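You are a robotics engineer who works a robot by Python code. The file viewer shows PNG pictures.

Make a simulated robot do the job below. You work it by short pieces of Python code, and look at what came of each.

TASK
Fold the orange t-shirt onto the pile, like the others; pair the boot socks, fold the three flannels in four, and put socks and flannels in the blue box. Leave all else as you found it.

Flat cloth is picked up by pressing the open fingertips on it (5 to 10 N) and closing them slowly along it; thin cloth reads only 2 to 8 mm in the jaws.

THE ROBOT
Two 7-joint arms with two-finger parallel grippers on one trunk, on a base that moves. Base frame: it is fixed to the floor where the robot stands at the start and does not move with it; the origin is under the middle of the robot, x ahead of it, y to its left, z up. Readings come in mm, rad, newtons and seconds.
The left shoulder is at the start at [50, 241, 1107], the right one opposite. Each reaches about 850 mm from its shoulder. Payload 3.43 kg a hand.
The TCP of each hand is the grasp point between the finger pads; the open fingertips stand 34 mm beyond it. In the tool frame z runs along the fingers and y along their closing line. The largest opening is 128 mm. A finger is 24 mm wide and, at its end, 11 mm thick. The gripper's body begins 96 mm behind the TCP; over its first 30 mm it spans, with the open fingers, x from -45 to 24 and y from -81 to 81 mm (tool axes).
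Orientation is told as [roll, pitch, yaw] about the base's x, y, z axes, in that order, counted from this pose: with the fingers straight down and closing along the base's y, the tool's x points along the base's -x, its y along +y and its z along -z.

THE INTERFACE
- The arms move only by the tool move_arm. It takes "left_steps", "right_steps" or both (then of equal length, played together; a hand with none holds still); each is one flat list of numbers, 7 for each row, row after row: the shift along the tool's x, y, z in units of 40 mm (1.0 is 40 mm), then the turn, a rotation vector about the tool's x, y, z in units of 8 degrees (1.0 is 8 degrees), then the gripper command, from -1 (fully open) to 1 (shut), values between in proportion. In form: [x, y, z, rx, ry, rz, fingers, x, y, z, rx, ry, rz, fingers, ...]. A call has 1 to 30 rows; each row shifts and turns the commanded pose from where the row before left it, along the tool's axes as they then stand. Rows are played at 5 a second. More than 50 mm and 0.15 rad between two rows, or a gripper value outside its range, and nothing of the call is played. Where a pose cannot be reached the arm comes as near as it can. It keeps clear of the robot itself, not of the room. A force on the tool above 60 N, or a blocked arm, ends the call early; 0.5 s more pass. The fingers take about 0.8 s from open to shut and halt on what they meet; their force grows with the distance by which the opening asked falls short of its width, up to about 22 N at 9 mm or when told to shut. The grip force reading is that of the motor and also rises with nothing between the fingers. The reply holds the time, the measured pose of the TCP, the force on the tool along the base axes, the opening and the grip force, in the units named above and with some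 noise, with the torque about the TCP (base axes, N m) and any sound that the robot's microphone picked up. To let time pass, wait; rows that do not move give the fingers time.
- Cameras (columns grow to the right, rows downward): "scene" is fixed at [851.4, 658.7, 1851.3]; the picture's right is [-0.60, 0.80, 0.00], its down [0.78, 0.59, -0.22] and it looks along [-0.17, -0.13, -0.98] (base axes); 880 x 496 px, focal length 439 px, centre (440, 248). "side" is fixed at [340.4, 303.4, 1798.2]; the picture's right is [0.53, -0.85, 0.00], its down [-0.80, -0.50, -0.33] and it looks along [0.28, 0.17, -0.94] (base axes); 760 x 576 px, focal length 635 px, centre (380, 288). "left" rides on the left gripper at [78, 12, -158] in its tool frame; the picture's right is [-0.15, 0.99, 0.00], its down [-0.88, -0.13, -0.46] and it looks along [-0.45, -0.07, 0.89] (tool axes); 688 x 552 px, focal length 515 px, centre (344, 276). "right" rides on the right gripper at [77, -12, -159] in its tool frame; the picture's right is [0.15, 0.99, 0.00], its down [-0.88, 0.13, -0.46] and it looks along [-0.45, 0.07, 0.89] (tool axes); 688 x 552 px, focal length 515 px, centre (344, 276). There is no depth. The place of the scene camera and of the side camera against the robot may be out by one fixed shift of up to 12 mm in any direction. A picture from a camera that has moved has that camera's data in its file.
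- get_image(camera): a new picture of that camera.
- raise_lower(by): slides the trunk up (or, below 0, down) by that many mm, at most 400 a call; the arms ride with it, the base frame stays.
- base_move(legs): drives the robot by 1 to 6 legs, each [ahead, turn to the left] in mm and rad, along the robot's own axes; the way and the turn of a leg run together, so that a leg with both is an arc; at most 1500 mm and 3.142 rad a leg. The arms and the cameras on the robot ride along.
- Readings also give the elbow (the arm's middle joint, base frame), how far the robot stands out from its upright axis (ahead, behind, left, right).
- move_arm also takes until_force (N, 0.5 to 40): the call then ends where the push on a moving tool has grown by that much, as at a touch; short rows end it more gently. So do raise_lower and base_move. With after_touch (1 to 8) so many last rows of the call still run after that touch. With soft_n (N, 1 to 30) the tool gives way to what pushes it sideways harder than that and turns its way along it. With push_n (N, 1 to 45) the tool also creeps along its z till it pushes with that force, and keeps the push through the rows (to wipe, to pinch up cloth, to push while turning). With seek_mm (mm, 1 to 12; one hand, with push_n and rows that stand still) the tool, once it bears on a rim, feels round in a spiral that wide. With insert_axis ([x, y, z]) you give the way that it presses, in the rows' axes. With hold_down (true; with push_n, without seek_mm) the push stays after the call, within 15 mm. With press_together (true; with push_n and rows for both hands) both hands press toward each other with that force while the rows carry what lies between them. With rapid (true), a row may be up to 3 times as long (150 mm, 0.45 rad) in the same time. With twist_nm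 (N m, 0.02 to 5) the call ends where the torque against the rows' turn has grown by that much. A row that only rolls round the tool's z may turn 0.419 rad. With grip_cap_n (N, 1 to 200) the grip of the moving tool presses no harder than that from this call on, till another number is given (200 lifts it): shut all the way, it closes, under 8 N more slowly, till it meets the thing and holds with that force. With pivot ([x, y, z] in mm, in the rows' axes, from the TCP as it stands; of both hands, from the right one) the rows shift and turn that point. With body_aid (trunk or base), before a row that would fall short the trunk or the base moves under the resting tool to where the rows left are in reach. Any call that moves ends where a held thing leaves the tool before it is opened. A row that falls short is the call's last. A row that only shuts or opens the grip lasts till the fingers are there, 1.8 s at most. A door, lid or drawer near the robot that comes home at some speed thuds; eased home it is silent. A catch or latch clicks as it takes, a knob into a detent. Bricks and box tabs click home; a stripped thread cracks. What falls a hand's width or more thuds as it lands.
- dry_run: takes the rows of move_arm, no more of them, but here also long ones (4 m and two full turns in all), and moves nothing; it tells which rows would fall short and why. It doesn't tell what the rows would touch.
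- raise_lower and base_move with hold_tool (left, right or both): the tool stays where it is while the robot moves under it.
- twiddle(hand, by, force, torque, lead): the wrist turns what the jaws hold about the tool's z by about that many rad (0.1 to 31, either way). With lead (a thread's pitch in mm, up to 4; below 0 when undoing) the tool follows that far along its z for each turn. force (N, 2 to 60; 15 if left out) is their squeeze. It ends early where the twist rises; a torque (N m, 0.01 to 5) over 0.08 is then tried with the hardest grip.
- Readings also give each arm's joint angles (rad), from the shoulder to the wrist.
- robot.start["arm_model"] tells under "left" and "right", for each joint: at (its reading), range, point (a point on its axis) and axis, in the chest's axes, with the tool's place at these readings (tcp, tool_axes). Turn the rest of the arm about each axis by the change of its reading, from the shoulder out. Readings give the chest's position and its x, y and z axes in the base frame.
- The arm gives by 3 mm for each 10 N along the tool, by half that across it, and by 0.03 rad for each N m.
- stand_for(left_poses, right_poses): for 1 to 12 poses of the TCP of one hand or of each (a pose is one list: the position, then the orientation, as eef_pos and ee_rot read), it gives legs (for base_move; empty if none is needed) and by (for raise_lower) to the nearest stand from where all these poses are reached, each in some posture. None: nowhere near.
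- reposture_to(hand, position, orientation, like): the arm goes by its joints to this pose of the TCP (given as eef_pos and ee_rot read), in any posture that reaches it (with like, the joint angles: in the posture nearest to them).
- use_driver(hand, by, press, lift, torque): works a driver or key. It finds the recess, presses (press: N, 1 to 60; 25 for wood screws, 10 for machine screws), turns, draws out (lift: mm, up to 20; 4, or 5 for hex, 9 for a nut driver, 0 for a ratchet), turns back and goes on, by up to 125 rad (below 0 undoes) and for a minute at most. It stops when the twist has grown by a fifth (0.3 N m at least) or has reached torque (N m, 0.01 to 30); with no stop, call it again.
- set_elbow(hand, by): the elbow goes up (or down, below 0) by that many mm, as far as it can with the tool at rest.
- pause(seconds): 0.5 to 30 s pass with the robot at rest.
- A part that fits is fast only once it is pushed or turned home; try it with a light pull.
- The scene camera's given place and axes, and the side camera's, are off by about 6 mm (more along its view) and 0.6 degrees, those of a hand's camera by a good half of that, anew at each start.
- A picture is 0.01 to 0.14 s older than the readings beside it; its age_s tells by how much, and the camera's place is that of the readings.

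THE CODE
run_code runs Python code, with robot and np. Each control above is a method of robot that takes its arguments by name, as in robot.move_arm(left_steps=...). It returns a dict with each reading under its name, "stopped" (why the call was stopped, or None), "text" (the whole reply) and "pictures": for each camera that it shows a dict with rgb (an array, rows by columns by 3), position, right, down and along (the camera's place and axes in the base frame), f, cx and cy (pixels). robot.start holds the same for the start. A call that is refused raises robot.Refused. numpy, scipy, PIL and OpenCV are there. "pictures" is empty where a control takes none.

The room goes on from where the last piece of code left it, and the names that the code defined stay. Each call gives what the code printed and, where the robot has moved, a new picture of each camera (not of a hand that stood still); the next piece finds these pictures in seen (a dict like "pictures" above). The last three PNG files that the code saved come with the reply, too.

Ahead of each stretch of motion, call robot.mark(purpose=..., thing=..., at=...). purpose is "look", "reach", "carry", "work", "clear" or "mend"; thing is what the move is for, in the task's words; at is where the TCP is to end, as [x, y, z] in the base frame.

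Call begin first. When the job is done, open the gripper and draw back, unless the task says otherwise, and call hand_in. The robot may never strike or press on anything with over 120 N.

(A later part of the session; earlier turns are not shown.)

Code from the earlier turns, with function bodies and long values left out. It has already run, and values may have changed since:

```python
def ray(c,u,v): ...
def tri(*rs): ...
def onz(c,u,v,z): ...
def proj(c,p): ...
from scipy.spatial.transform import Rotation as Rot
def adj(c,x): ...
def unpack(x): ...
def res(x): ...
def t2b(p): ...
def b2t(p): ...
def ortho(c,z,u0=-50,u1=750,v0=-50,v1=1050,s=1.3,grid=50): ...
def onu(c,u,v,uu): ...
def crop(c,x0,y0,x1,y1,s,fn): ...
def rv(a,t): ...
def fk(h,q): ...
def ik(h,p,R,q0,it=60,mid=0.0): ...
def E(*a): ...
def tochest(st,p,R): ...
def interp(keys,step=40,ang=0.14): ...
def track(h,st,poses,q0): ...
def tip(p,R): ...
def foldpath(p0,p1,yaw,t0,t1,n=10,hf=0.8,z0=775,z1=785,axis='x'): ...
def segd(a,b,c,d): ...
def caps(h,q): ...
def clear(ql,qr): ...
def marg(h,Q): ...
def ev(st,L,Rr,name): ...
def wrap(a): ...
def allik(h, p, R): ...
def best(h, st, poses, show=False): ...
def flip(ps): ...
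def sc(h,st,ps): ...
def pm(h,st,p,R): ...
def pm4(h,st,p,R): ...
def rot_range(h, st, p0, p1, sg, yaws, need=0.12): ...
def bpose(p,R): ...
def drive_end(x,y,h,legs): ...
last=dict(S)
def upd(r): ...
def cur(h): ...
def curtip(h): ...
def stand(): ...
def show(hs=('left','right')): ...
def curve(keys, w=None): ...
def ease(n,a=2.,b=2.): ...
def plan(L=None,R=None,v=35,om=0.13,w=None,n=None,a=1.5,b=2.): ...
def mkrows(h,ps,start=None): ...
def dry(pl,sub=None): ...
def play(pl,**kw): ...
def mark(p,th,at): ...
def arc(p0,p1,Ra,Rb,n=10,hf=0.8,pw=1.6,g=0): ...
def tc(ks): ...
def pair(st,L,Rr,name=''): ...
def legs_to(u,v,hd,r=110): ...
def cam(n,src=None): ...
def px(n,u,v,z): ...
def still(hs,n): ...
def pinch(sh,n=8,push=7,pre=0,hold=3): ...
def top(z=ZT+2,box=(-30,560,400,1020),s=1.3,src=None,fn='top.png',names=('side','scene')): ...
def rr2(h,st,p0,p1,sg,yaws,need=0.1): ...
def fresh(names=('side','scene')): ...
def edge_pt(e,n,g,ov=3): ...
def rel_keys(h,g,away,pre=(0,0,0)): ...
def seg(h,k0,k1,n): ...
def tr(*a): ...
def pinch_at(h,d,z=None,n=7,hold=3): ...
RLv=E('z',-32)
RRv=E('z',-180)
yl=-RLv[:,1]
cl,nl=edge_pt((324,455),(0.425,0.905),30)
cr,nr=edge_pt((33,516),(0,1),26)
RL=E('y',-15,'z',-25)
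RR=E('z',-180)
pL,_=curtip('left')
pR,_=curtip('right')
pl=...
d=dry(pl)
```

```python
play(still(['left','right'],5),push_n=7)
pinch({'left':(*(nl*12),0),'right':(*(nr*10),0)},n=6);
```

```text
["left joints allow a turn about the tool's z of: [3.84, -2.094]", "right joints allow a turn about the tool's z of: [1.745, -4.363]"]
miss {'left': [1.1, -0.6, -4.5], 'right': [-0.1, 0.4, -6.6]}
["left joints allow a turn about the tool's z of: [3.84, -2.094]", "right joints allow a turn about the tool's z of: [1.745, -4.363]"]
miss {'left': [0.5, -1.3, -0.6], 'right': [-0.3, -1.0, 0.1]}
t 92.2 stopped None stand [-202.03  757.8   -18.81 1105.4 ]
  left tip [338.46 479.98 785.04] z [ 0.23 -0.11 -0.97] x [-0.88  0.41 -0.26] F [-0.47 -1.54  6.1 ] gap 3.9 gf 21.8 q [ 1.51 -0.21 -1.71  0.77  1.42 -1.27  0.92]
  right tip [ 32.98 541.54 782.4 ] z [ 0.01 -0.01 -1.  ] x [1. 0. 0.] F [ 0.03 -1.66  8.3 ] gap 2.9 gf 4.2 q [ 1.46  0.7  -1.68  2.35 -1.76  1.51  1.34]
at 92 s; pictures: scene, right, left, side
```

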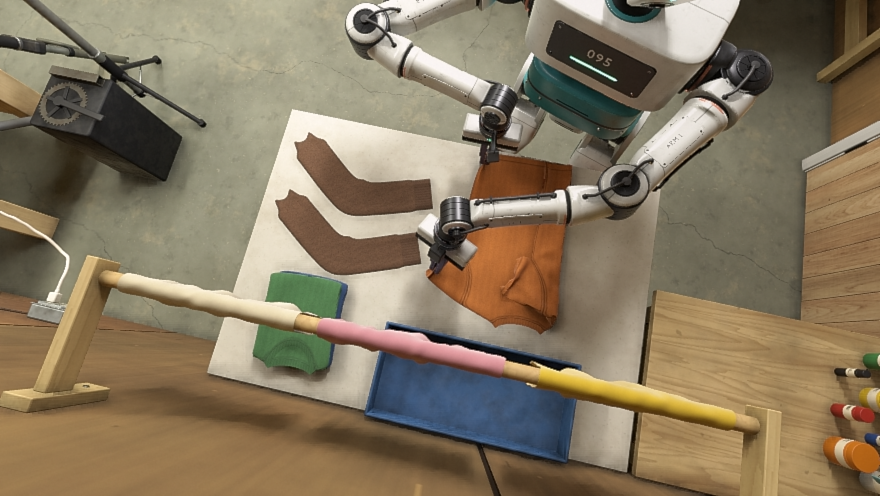

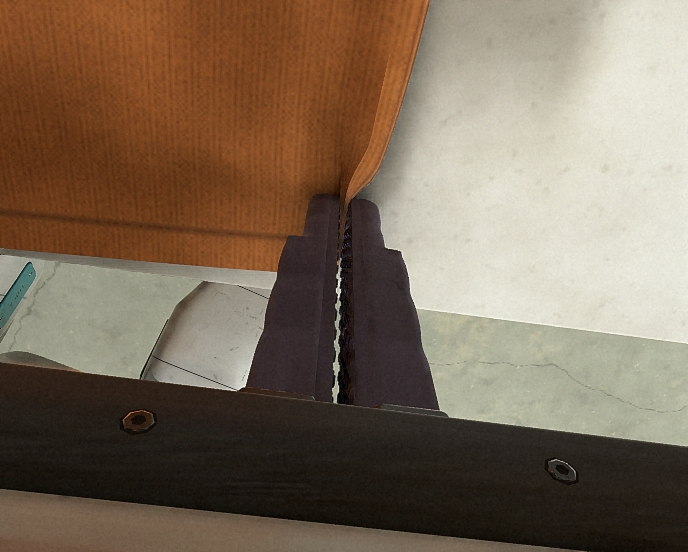

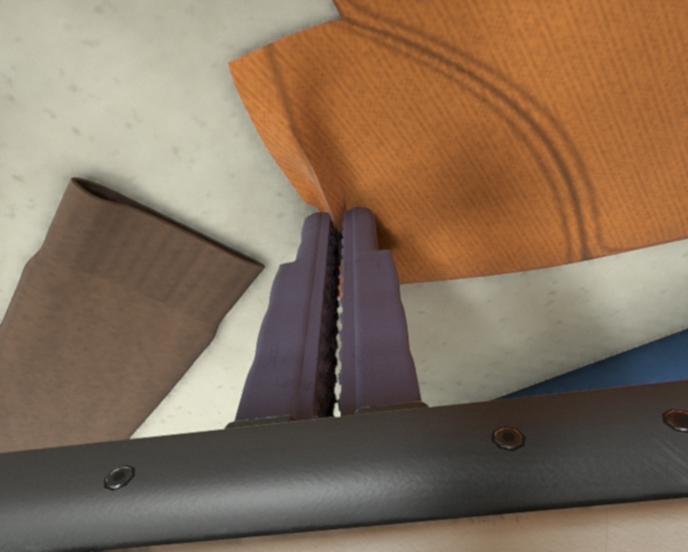

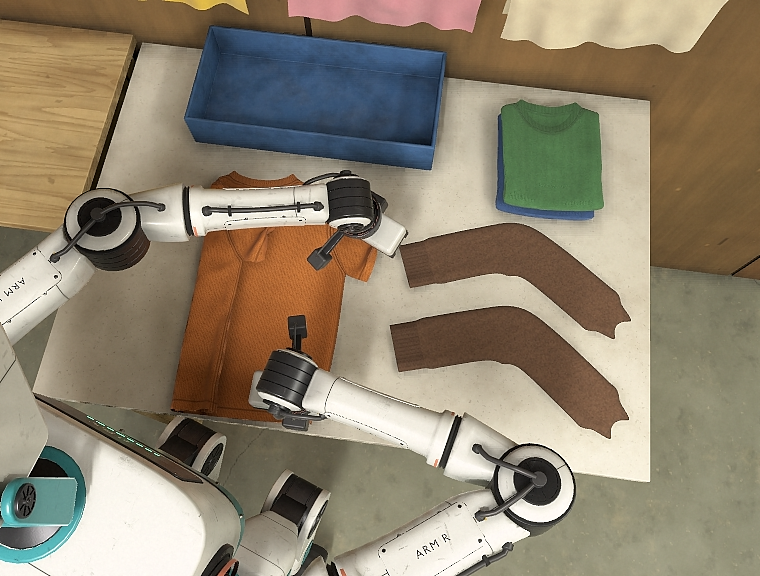

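```python
pL,RL=curtip('left');pR,RR=curtip('right')
for tr_ in(40,33,26):
    La=arc(pL,(332,716,806),RL,E('x',-60,'z',24),hf=0.85,pw=1.9);Ra=arc(pR,(31,640,801),RR,E('z',-180,'x',-tr_),hf=0.85,pw=2)
    pl=plan(L=La[1:],R=Ra[1:],w=[1.5,1.2,1,1,1,1,1,1,1.2,1.5],v=22)
    d=dry(pl)
    if 'fall short' not in d['text']:
        mark('work','orange t-shirt',tip(*La[-1][:2])[0]);play(pl);show();top(box=(-30,520,500,860),s=2.0,src=fresh());break
```

```text
dry 19 rows: every row is in reach
["left joints allow a turn about the tool's z of: [6.283, -2.269]", "right joints allow a turn about the tool's z of: [0.349, -1.92]"]
miss {'left': [0.2, 0.9, -2.5], 'right': [-0.5, 0.5, -1.6]}
t 96.6 stopped None stand [-202.12  757.84  -18.81 1105.4 ]
  left tip [332.19 716.89 803.51] z [ 0.35 -0.79 -0.5 ] x [-0.91 -0.41 -0.  ] F [ 4.86 -2.84  1.7 ] gap 3.5 gf 22.0 q [ 0.97  1.17 -1.45  2.03  0.9  -0.26  1.86]
  right tip [ 30.5  640.53 799.4 ] z [-0.   -0.64 -0.77] x [ 1. -0. -0.] F [ 2.3   0.72 -2.6 ] gap 2.7 gf 3.8 q [ 1.51 -0.31 -1.85  1.8  -1.52  2.    1.81]
at 97 s; pictures: scene, right, left, side, top.png
```

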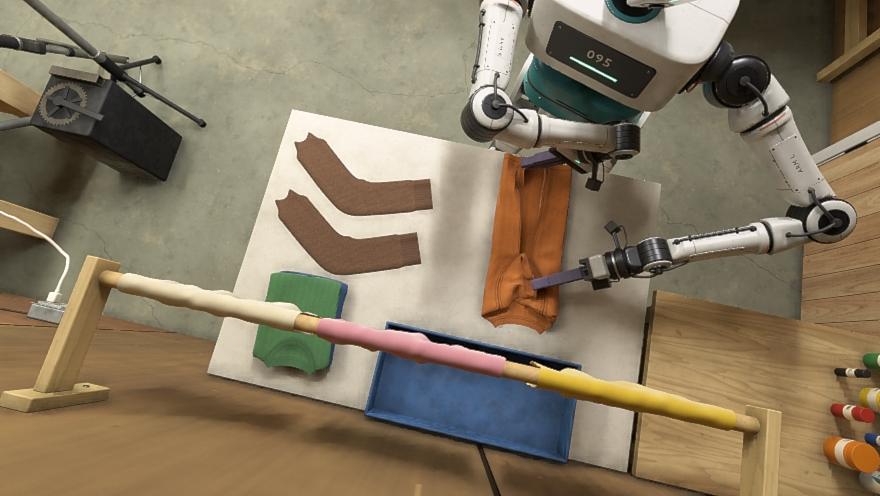

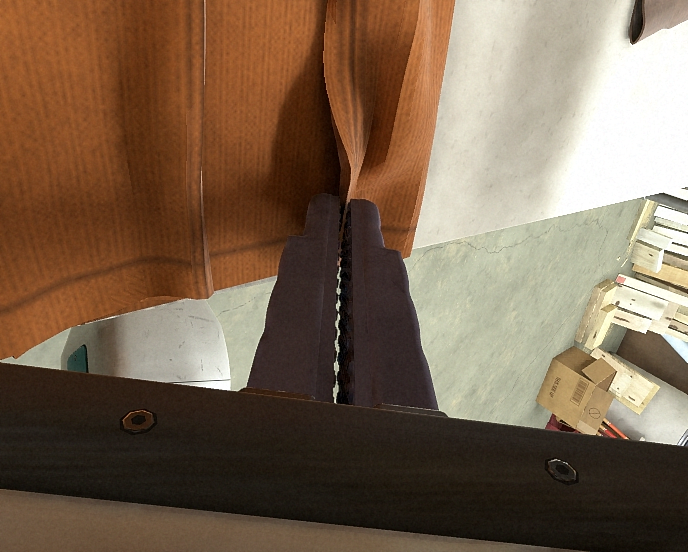

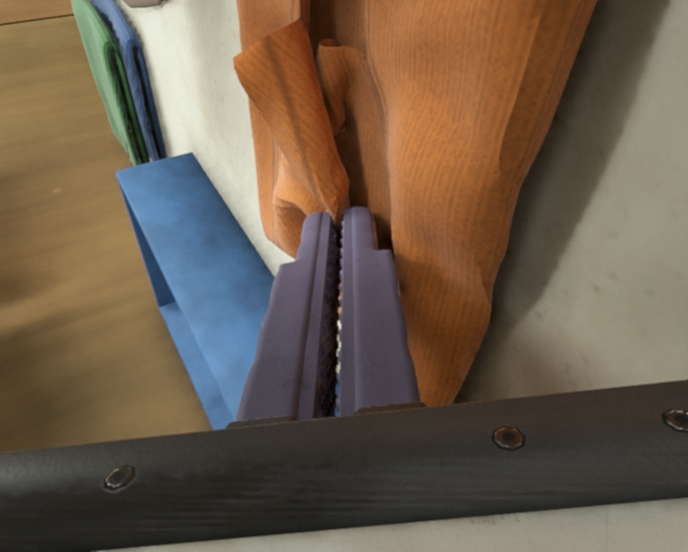

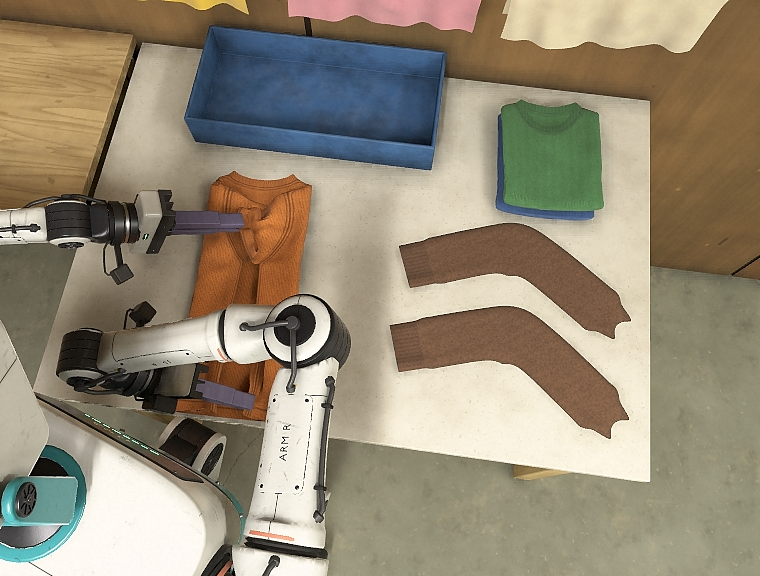

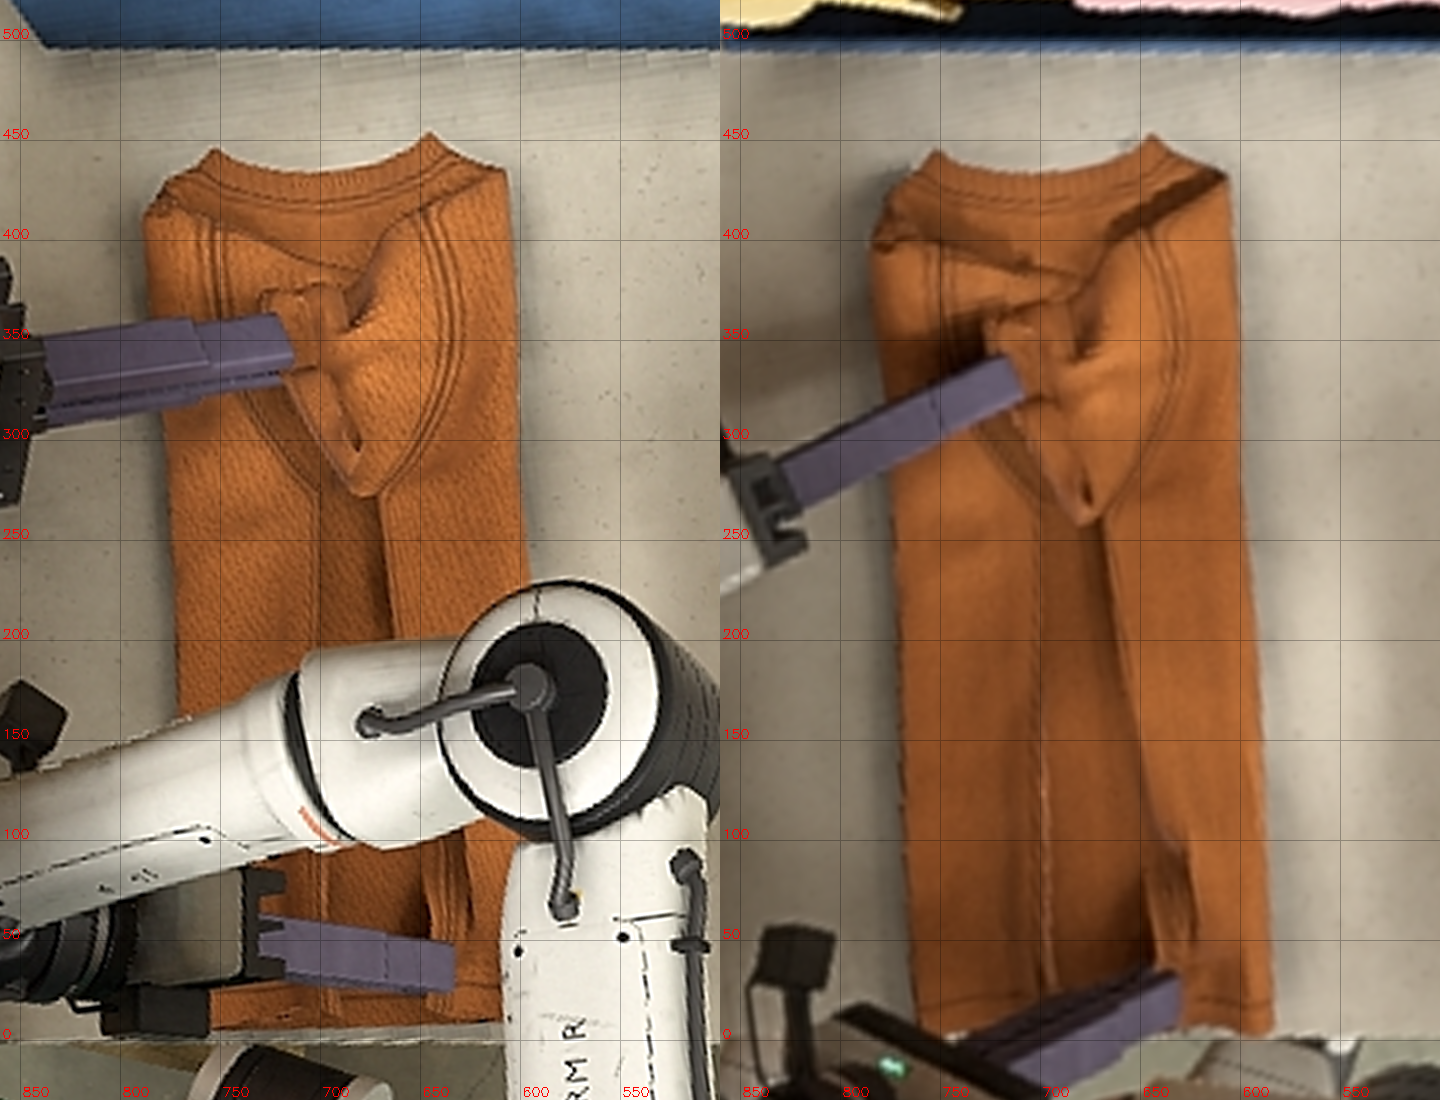

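```python
pL,RL=curtip('left');pR,RR=curtip('right');dl=np.array([-0.41,0.91,0]);up=RL[:,1]*np.sign(RL[2,1])
L=[(pL+dl*12+[3,0,1],RL,0),(pL+dl*12+[3,0,1]+up*5,RL,16),(pL+dl*12+[3,0,1]+up*5,RL,16),(pL+dl*60+[3,0,3],RL,16),(pL+dl*72+[3,0,35],E('x',-50,'z',24),30)]
Rm=E('z',-180,'x',-30)
R_=[(pR+[2,8,0],Rm,0),(pR+[2,4,2],Rm,14),(pR+[2,4,2],Rm,14),((34,690,796),E('z',-180,'x',-12),14),((38,700,830),E('z',-180,'x',-5),24)]
pl=plan(L=L,R=R_,w=[2,2,2,6,2],n=14,a=1,b=1)
d=dry(pl)
if 'fall short' not in d['text']:
    mark('clear','orange t-shirt',tip(*L[-1][:2])[0]);play(pl);show();top(box=(-30,520,500,860),s=2.0,src=fresh())
```

```text
dry 14 rows: every row is in reach
["left joints allow a turn about the tool's z of: [4.538, -1.396]", "right joints allow a turn about the tool's z of: [1.222, -2.094]"]
miss {'left': [0.2, 0.1, -0.5], 'right': [0.3, -0.1, 0.2]}
t 100.4 stopped None stand [-202.12  757.84  -18.81 1104.8 ]
  left tip [305.85 782.54 838.05] z [ 0.31 -0.7  -0.64] x [-0.91 -0.41  0.  ] F [ 3.74 -1.68  1.  ] gap 29.5 gf 0.1 q [ 1.27  1.4  -1.59  2.21  1.31 -0.47  1.6 ]
  right tip [ 38.34 699.86 830.24] z [-0.   -0.09 -1.  ] x [ 1.  0. -0.] F [ 0.17  1.35 -2.2 ] gap 24.6 gf 0.1 q [ 1.66  0.01 -1.64  2.08 -1.51  1.55  1.72]
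at 100 s; pictures: scene, right, left, side, top.png
```

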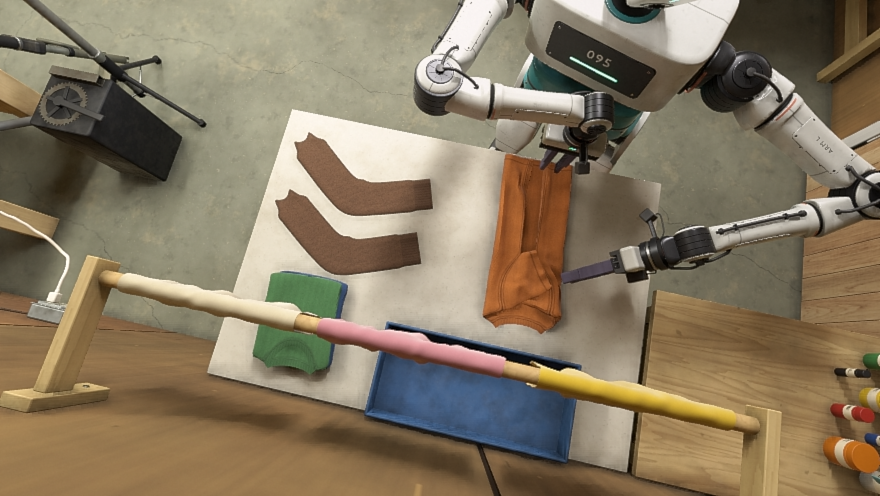

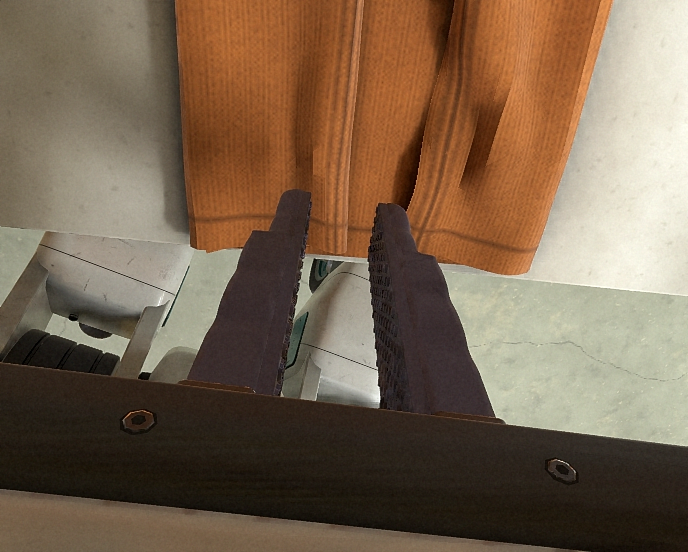

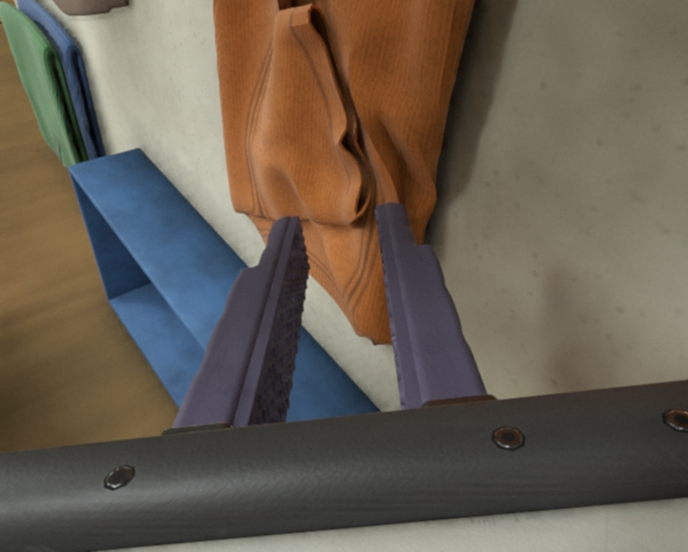

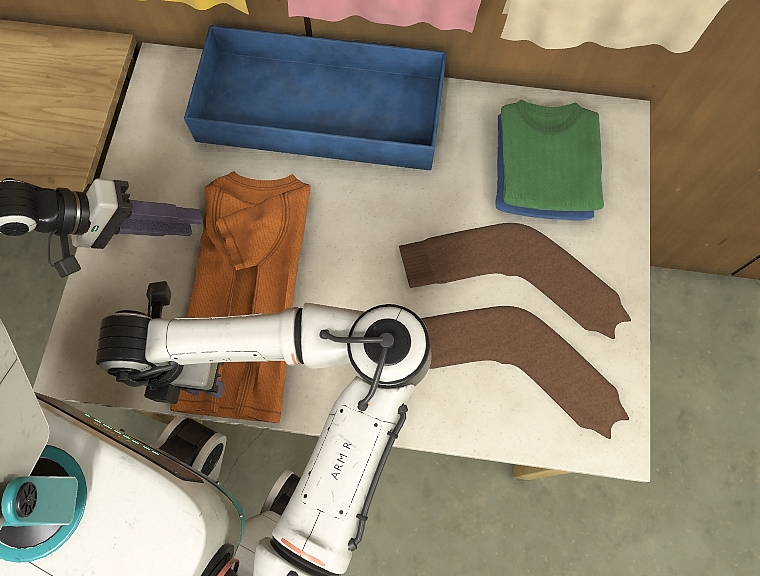

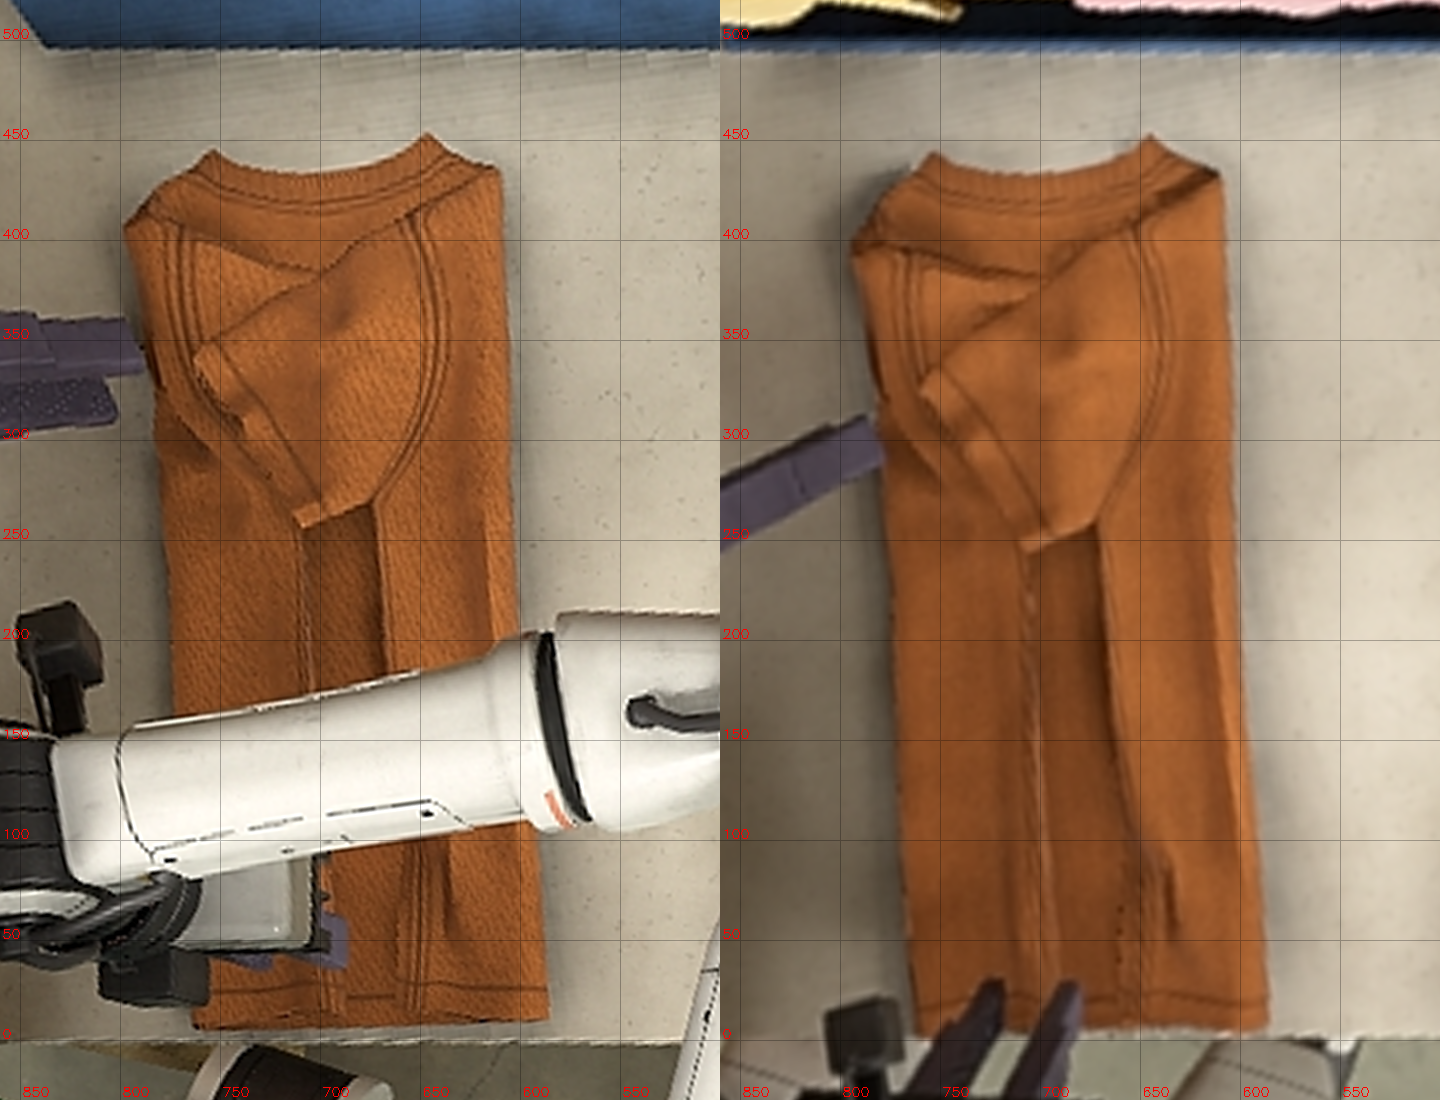

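```python
def hf_paths(l0,l1,sp=9):
    La=arc((28,737,783),(398,757,810),E('x',-sp,'y',-l0,'z',3)@np.eye(3)@Rot.from_euler('z',90,degrees=True).as_matrix(),E('z',-90,'x',-sp,'y',-l1,'z',3),hf=0.85)
    Ra=arc((32,615,783),(403,636,810),E('z',-90,'x',sp,'y',-l0,'z',3),E('z',-90,'x',sp,'y',-l1,'z',3),hf=0.85)
    return La,Ra
for st in[(-202,758,-19,1107),(-235,765,-8,1107),(-235,765,-2,1107),(-260,770,-8,1107),(-235,700,0,1107),(-235,660,5,1107)]:
    print(st)
    for l1 in(0,12,25):
        La,Ra=hf_paths(0,l1);a=best('left',st,tc(La))[0];b=best('right',st,tc(Ra))[1]
        print('   lean',l1,a[0],b[0],min(clear(x,y) for x,y in zip(a[1],b[1])) if a[1] is not None and b[1] is not None else None)
print([px('right',*a,784) for a in[(193,247),(530,273),(347,253)]])
```

```text
(-202, 758, -19, 1107)
   lean 0 -0.01 -9 None
   lean 12 -0.01 0.19 28.281242743044032
   lean 25 -0.01 0.19 28.324053838611377
(-235, 765, -8, 1107)
   lean 0 0.22 -9 None
   lean 12 0.22 0.14 28.2812664552619
   lean 25 0.22 0.14 28.30425666695203
(-235, 765, -2, 1107)
   lean 0 -9.0 0.05 28.289384315437587
   lean 12 0.3 0.05 28.278913086995132
   lean 25 0.3 0.05 28.284481504253506
(-260, 770, -8, 1107)
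   lean 0 -9.0 -9 None
   lean 12 0.29 0.22 28.297717880947502
   lean 25 0.29 0.22 28.30924549334692
(-235, 700, 0, 1107)
   lean 0 0.16 0.09 28.291328673545976
   lean 12 0.16 0.1 28.288119720460486
   lean 25 0.16 0.1 28.30647173903779
(-235, 660, 5, 1107)
   lean 0 -9 0.1 None
   lean 12 0.16 0.1 28.293965261934204
   lean 25 0.16 0.1 28.30910521297534
[array([  2.73, 766.71, 784.  ]), array([  6.56, 589.53, 784.  ]), array([  7.7 , 690.33, 784.  ])]
at 100 s; pictures: none, as the robot has not moved
```

```python
mark('reach','orange t-shirt',(15,737,820))
r=upd(robot.base_move(legs=[[-46,float(np.radians(11))]]));show()
RL=E('z',-90,'x',-9,'y',-7,'z',1);RR=E('z',-90,'x',9,'y',-7,'z',1)
gl=np.array([15.,737,791]);gr=np.array([18.,616,791])
pl=plan(L=[((90,790,850),E('z',-60,'x',-20,'y',-7),32),(gl+[2,2,28],RL,32),(gl,RL,32)],R=[((25,630,835),E('z',-115,'x',7,'y',-5),32),(gr+[0,0,28],RR,32),(gr,RR,32)],w=[5,2.5,1.3],om=0.145)
d=dry(pl)
```

```text
t 101.8 stopped None stand [-241.63  763.82   -7.41 1104.7 ]
  left tip [247.2  890.09 837.88] z [ 0.44 -0.63 -0.64] x [-0.82 -0.58  0.  ] F [ 4.68 -0.56  2.  ] gap 29.5 gf 0.2 q [ 1.27  1.4  -1.59  2.21  1.31 -0.47  1.6 ]
  right tip [  1.52 758.27 829.85] z [ 0.02 -0.09 -1.  ] x [ 0.98  0.2  -0.  ] F [ 0.85  2.14 -2.  ] gap 24.6 gf 0.0 q [ 1.66  0.01 -1.65  2.07 -1.51  1.55  1.72]
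dry 23 rows: right hand would fall short: row 18 (row 18: joint 4 at its end (1 is at the shoulder); short by 5.0 mm and 0.07 rad; another posture of the arm reaches the last pose; with body_aid the robot looks for a place from which the rows are in reach)
at 102 s; pictures: scene, right, left, side
```

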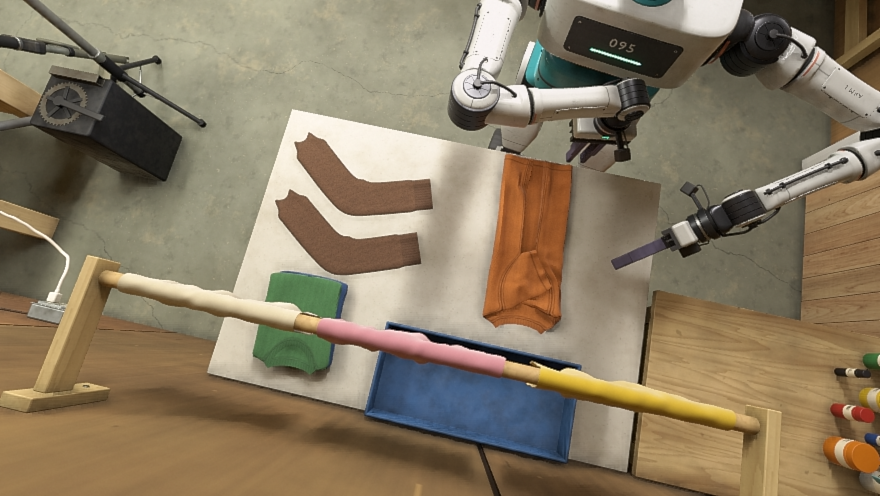

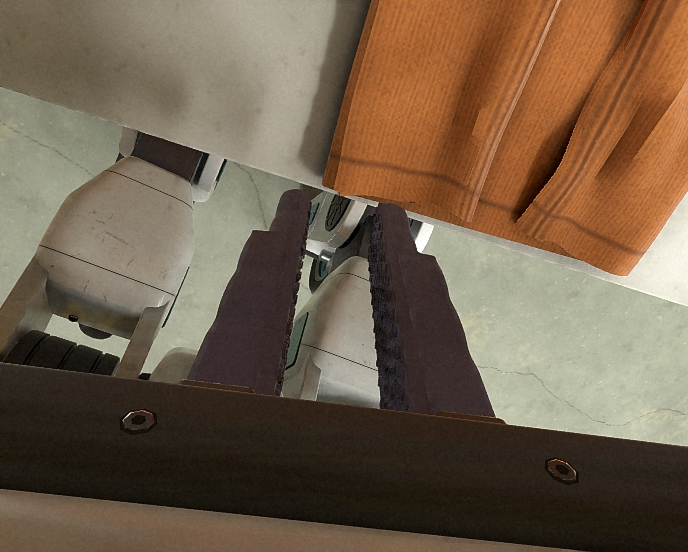

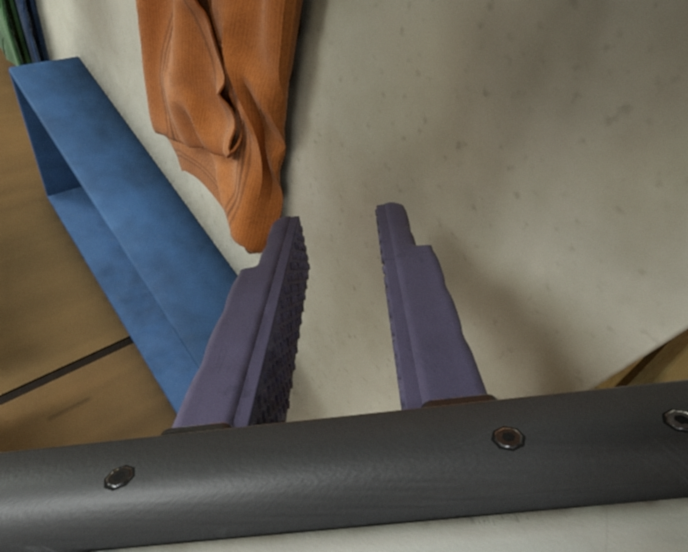

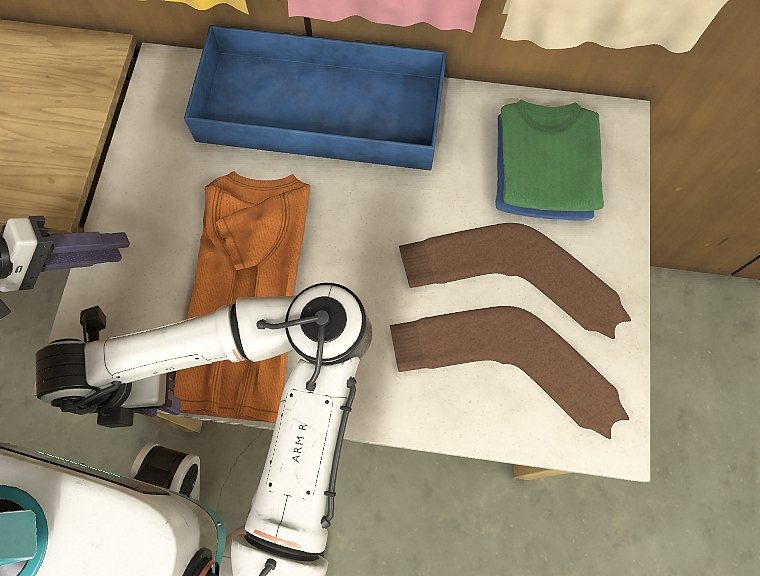

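```python
RL=E('z',-90,'x',-11,'y',-7,'z',1);RR=E('z',-90,'x',5.5,'y',-6,'z',1)
gl=np.array([15.,738,792]);gr=np.array([18.,616,791])
pl=plan(L=[((90,790,850),E('z',-60,'x',-20,'y',-7),32),(gl+[2,4,28],RL,32),(gl,RL,32)],R=[((32,645,832),E('z',-115,'x',4,'y',-3),32),(gr+[4,3,24],RR,32),(gr,RR,32)],w=[5,2.5,1.3],om=0.145)
d=dry(pl)
if 'fall short' not in d['text']: play(pl);show()
```

```text
dry 23 rows: every row is in reach
["left joints allow a turn about the tool's z of: [4.189, -1.047]", "right joints allow a turn about the tool's z of: [3.142, -3.142]"]
miss {'left': [0.4, 0.1, -0.5], 'right': [-0.0, -0.0, 0.0]}
t 106.6 stopped None stand [-241.9   763.94   -7.41 1105.4 ]
  left tip [ 15.44 738.09 791.46] z [ 0.12 -0.19 -0.97] x [ 0.    0.98 -0.19] F [ 1.85 -0.28  1.6 ] gap 32.5 gf 0.0 q [ 1.57  0.32 -1.78  2.39  1.19 -1.36  0.7 ]
  right tip [ 17.99 615.96 791.04] z [ 0.1   0.1  -0.99] x [-0.03  1.    0.09] F [ 1.82  1.38 -1.8 ] gap 30.7 gf 0.0 q [ 1.55  0.76 -1.77  2.49 -1.86  1.36  0.04]
at 107 s; pictures: scene, right, left, side
```

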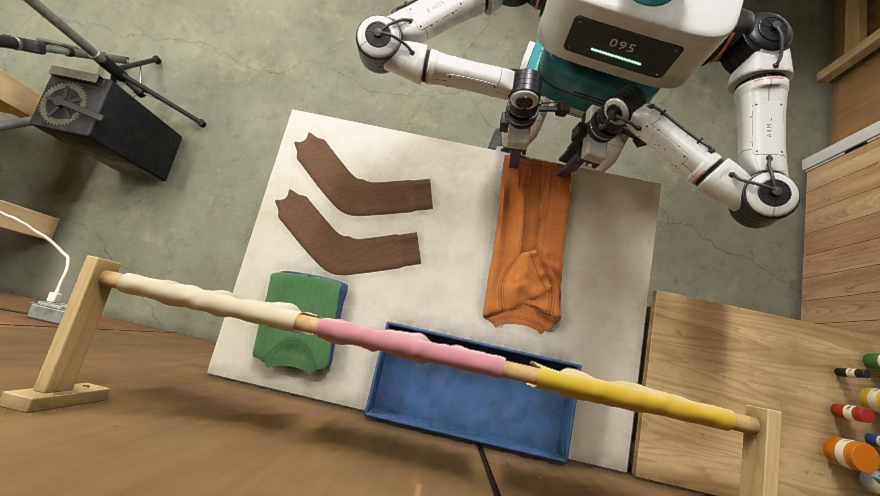

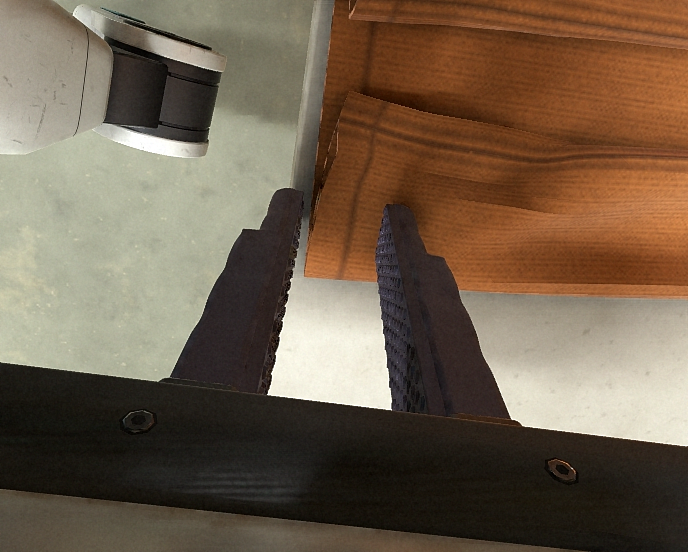

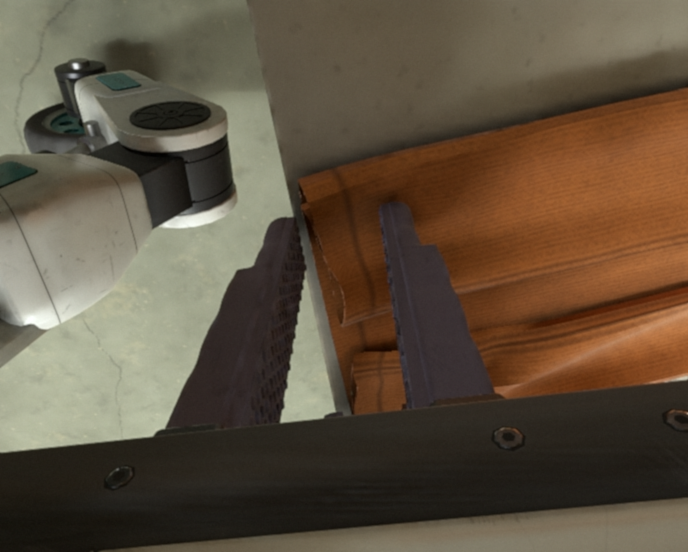

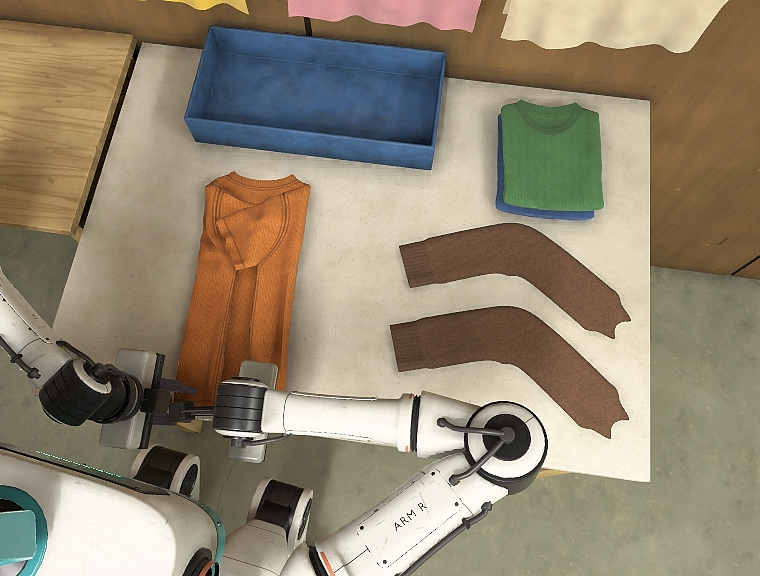

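```python
play(still(['left','right'],6),push_n=7);show()
pinch({'left':(13,0,0),'right':(13,0,0)},n=7);
```

```text
["left joints allow a turn about the tool's z of: [4.189, -1.047]", "right joints allow a turn about the tool's z of: [3.142, -3.142]"]
miss {'left': [0.6, -1.5, -5.9], 'right': [0.7, 0.8, -7.8]}
t 108.6 stopped None stand [-241.9   763.94   -7.41 1105.4 ]
  left tip [ 16.04 736.6  785.57] z [ 0.12 -0.19 -0.97] x [ 0.    0.98 -0.19] F [1.98 0.76 2.1 ] gap 31.4 gf 0.6 q [ 1.55  0.31 -1.8   2.38  1.17 -1.35  0.7 ]
  right tip [ 18.72 616.78 783.22] z [ 0.1   0.09 -0.99] x [-0.03  1.    0.09] F [-0.46  0.2   8.3 ] gap 30.8 gf 0.3 q [ 1.53  0.75 -1.78  2.48 -1.89  1.36  0.03]
["left joints allow a turn about the tool's z of: [4.189, -2.793]", "right joints allow a turn about the tool's z of: [3.142, -3.142]"]
miss {'left': [-1.5, -0.7, -0.5], 'right': [-1.4, 0.9, 0.4]}
t 110.9 stopped None stand [-241.9   763.94   -7.41 1105.5 ]
  left tip [ 27.59 735.94 785.09] z [ 0.12 -0.19 -0.97] x [ 0.    0.98 -0.19] F [ 0.94 -1.08  7.4 ] gap 7.8 gf 5.5 q [ 1.55  0.34 -1.8   2.36  1.18 -1.33  0.64]
  right tip [ 30.36 617.72 783.65] z [ 0.1   0.1  -0.99] x [-0.03  0.99  0.1 ] F [-3.86  1.4   7.6 ] gap 7.4 gf 4.8 q [ 1.53  0.75 -1.77  2.44 -1.87  1.35 -0.  ]
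at 111 s; pictures: scene, right, left, side
```

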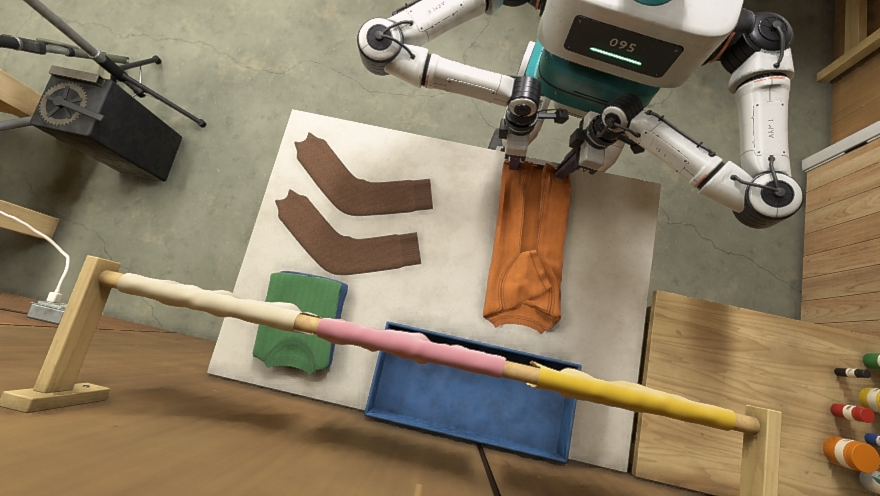

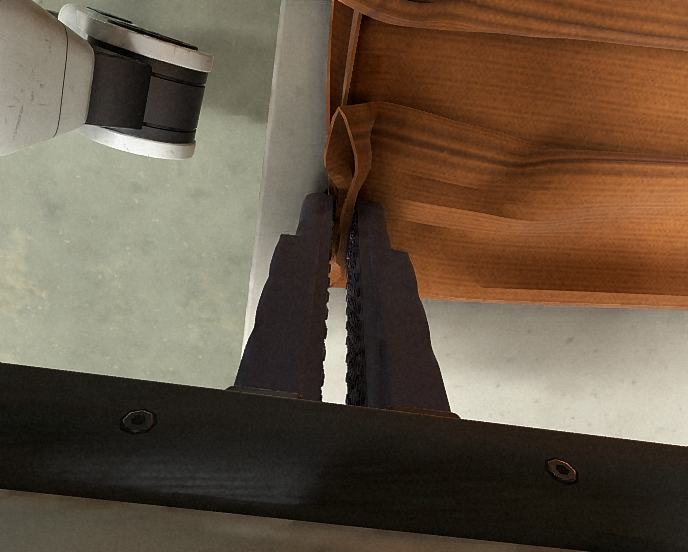

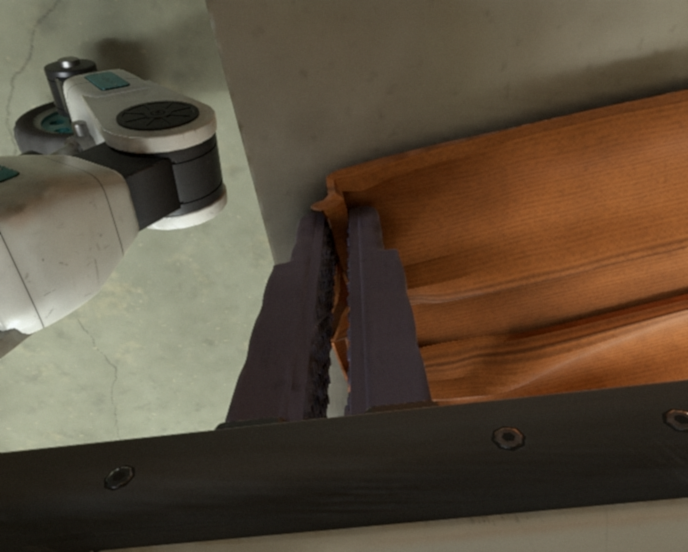

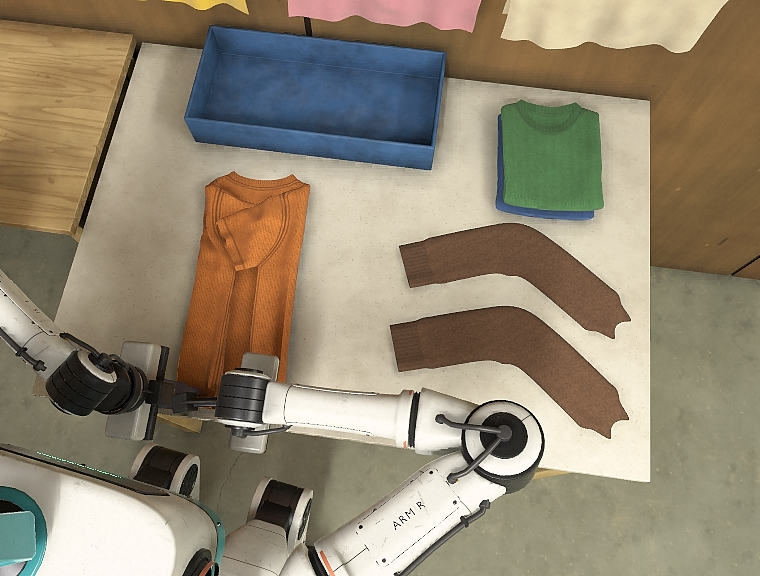

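```python
pL,RL=curtip('left');pR,RR=curtip('right');ax=np.array([np.cos(.055),np.sin(.055),0])
prof=[(22,45,7),(80,125,3),(190,178,0),(290,140,4),(345,78,11),(362,42,14)]
L=[(pL+ax*a+[0,0,b],E('z',-90,'x',-11,'y',-l,'z',2),0) for a,b,l in prof];R_=[(pR+ax*a+[0,0,b+1],E('z',-90,'x',5.5,'y',-l,'z',2),0) for a,b,l in prof]
pl=plan(L=L,R=R_,v=26);d=dry(pl)
if 'fall short' not in d['text']:
    mark('work','orange t-shirt',tip(*L[-1][:2])[0]);play(pl);show();top(box=(-30,520,500,860),s=2.0,src=fresh())
```

```text
dry 23 rows: every row is in reach
["left joints allow a turn about the tool's z of: [2.443, -3.491]", "right joints allow a turn about the tool's z of: [4.014, -1.92]"]
miss {'left': [1.2, 0.6, -2.1], 'right': [1.5, -1.6, -4.0]}
t 116.1 stopped None stand [-241.9   763.94   -7.41 1106.6 ]
  left tip [390.29 756.4  825.  ] z [ 0.25 -0.18 -0.95] x [ 0.01  0.98 -0.18] F [ 0.99 -0.23  1.1 ] gap 6.6 gf 2.9 q [ 1.55  0.35 -1.61  1.21  1.45 -1.23 -0.54]
  right tip [393.35 636.02 822.65] z [ 0.24  0.1  -0.97] x [-0.05  0.99  0.09] F [-0.38  1.6  -1.1 ] gap 6.4 gf 2.9 q [ 1.55  0.16 -1.63  0.93 -1.61  1.26 -0.97]
at 116 s; pictures: scene, right, left, side, top.png
```

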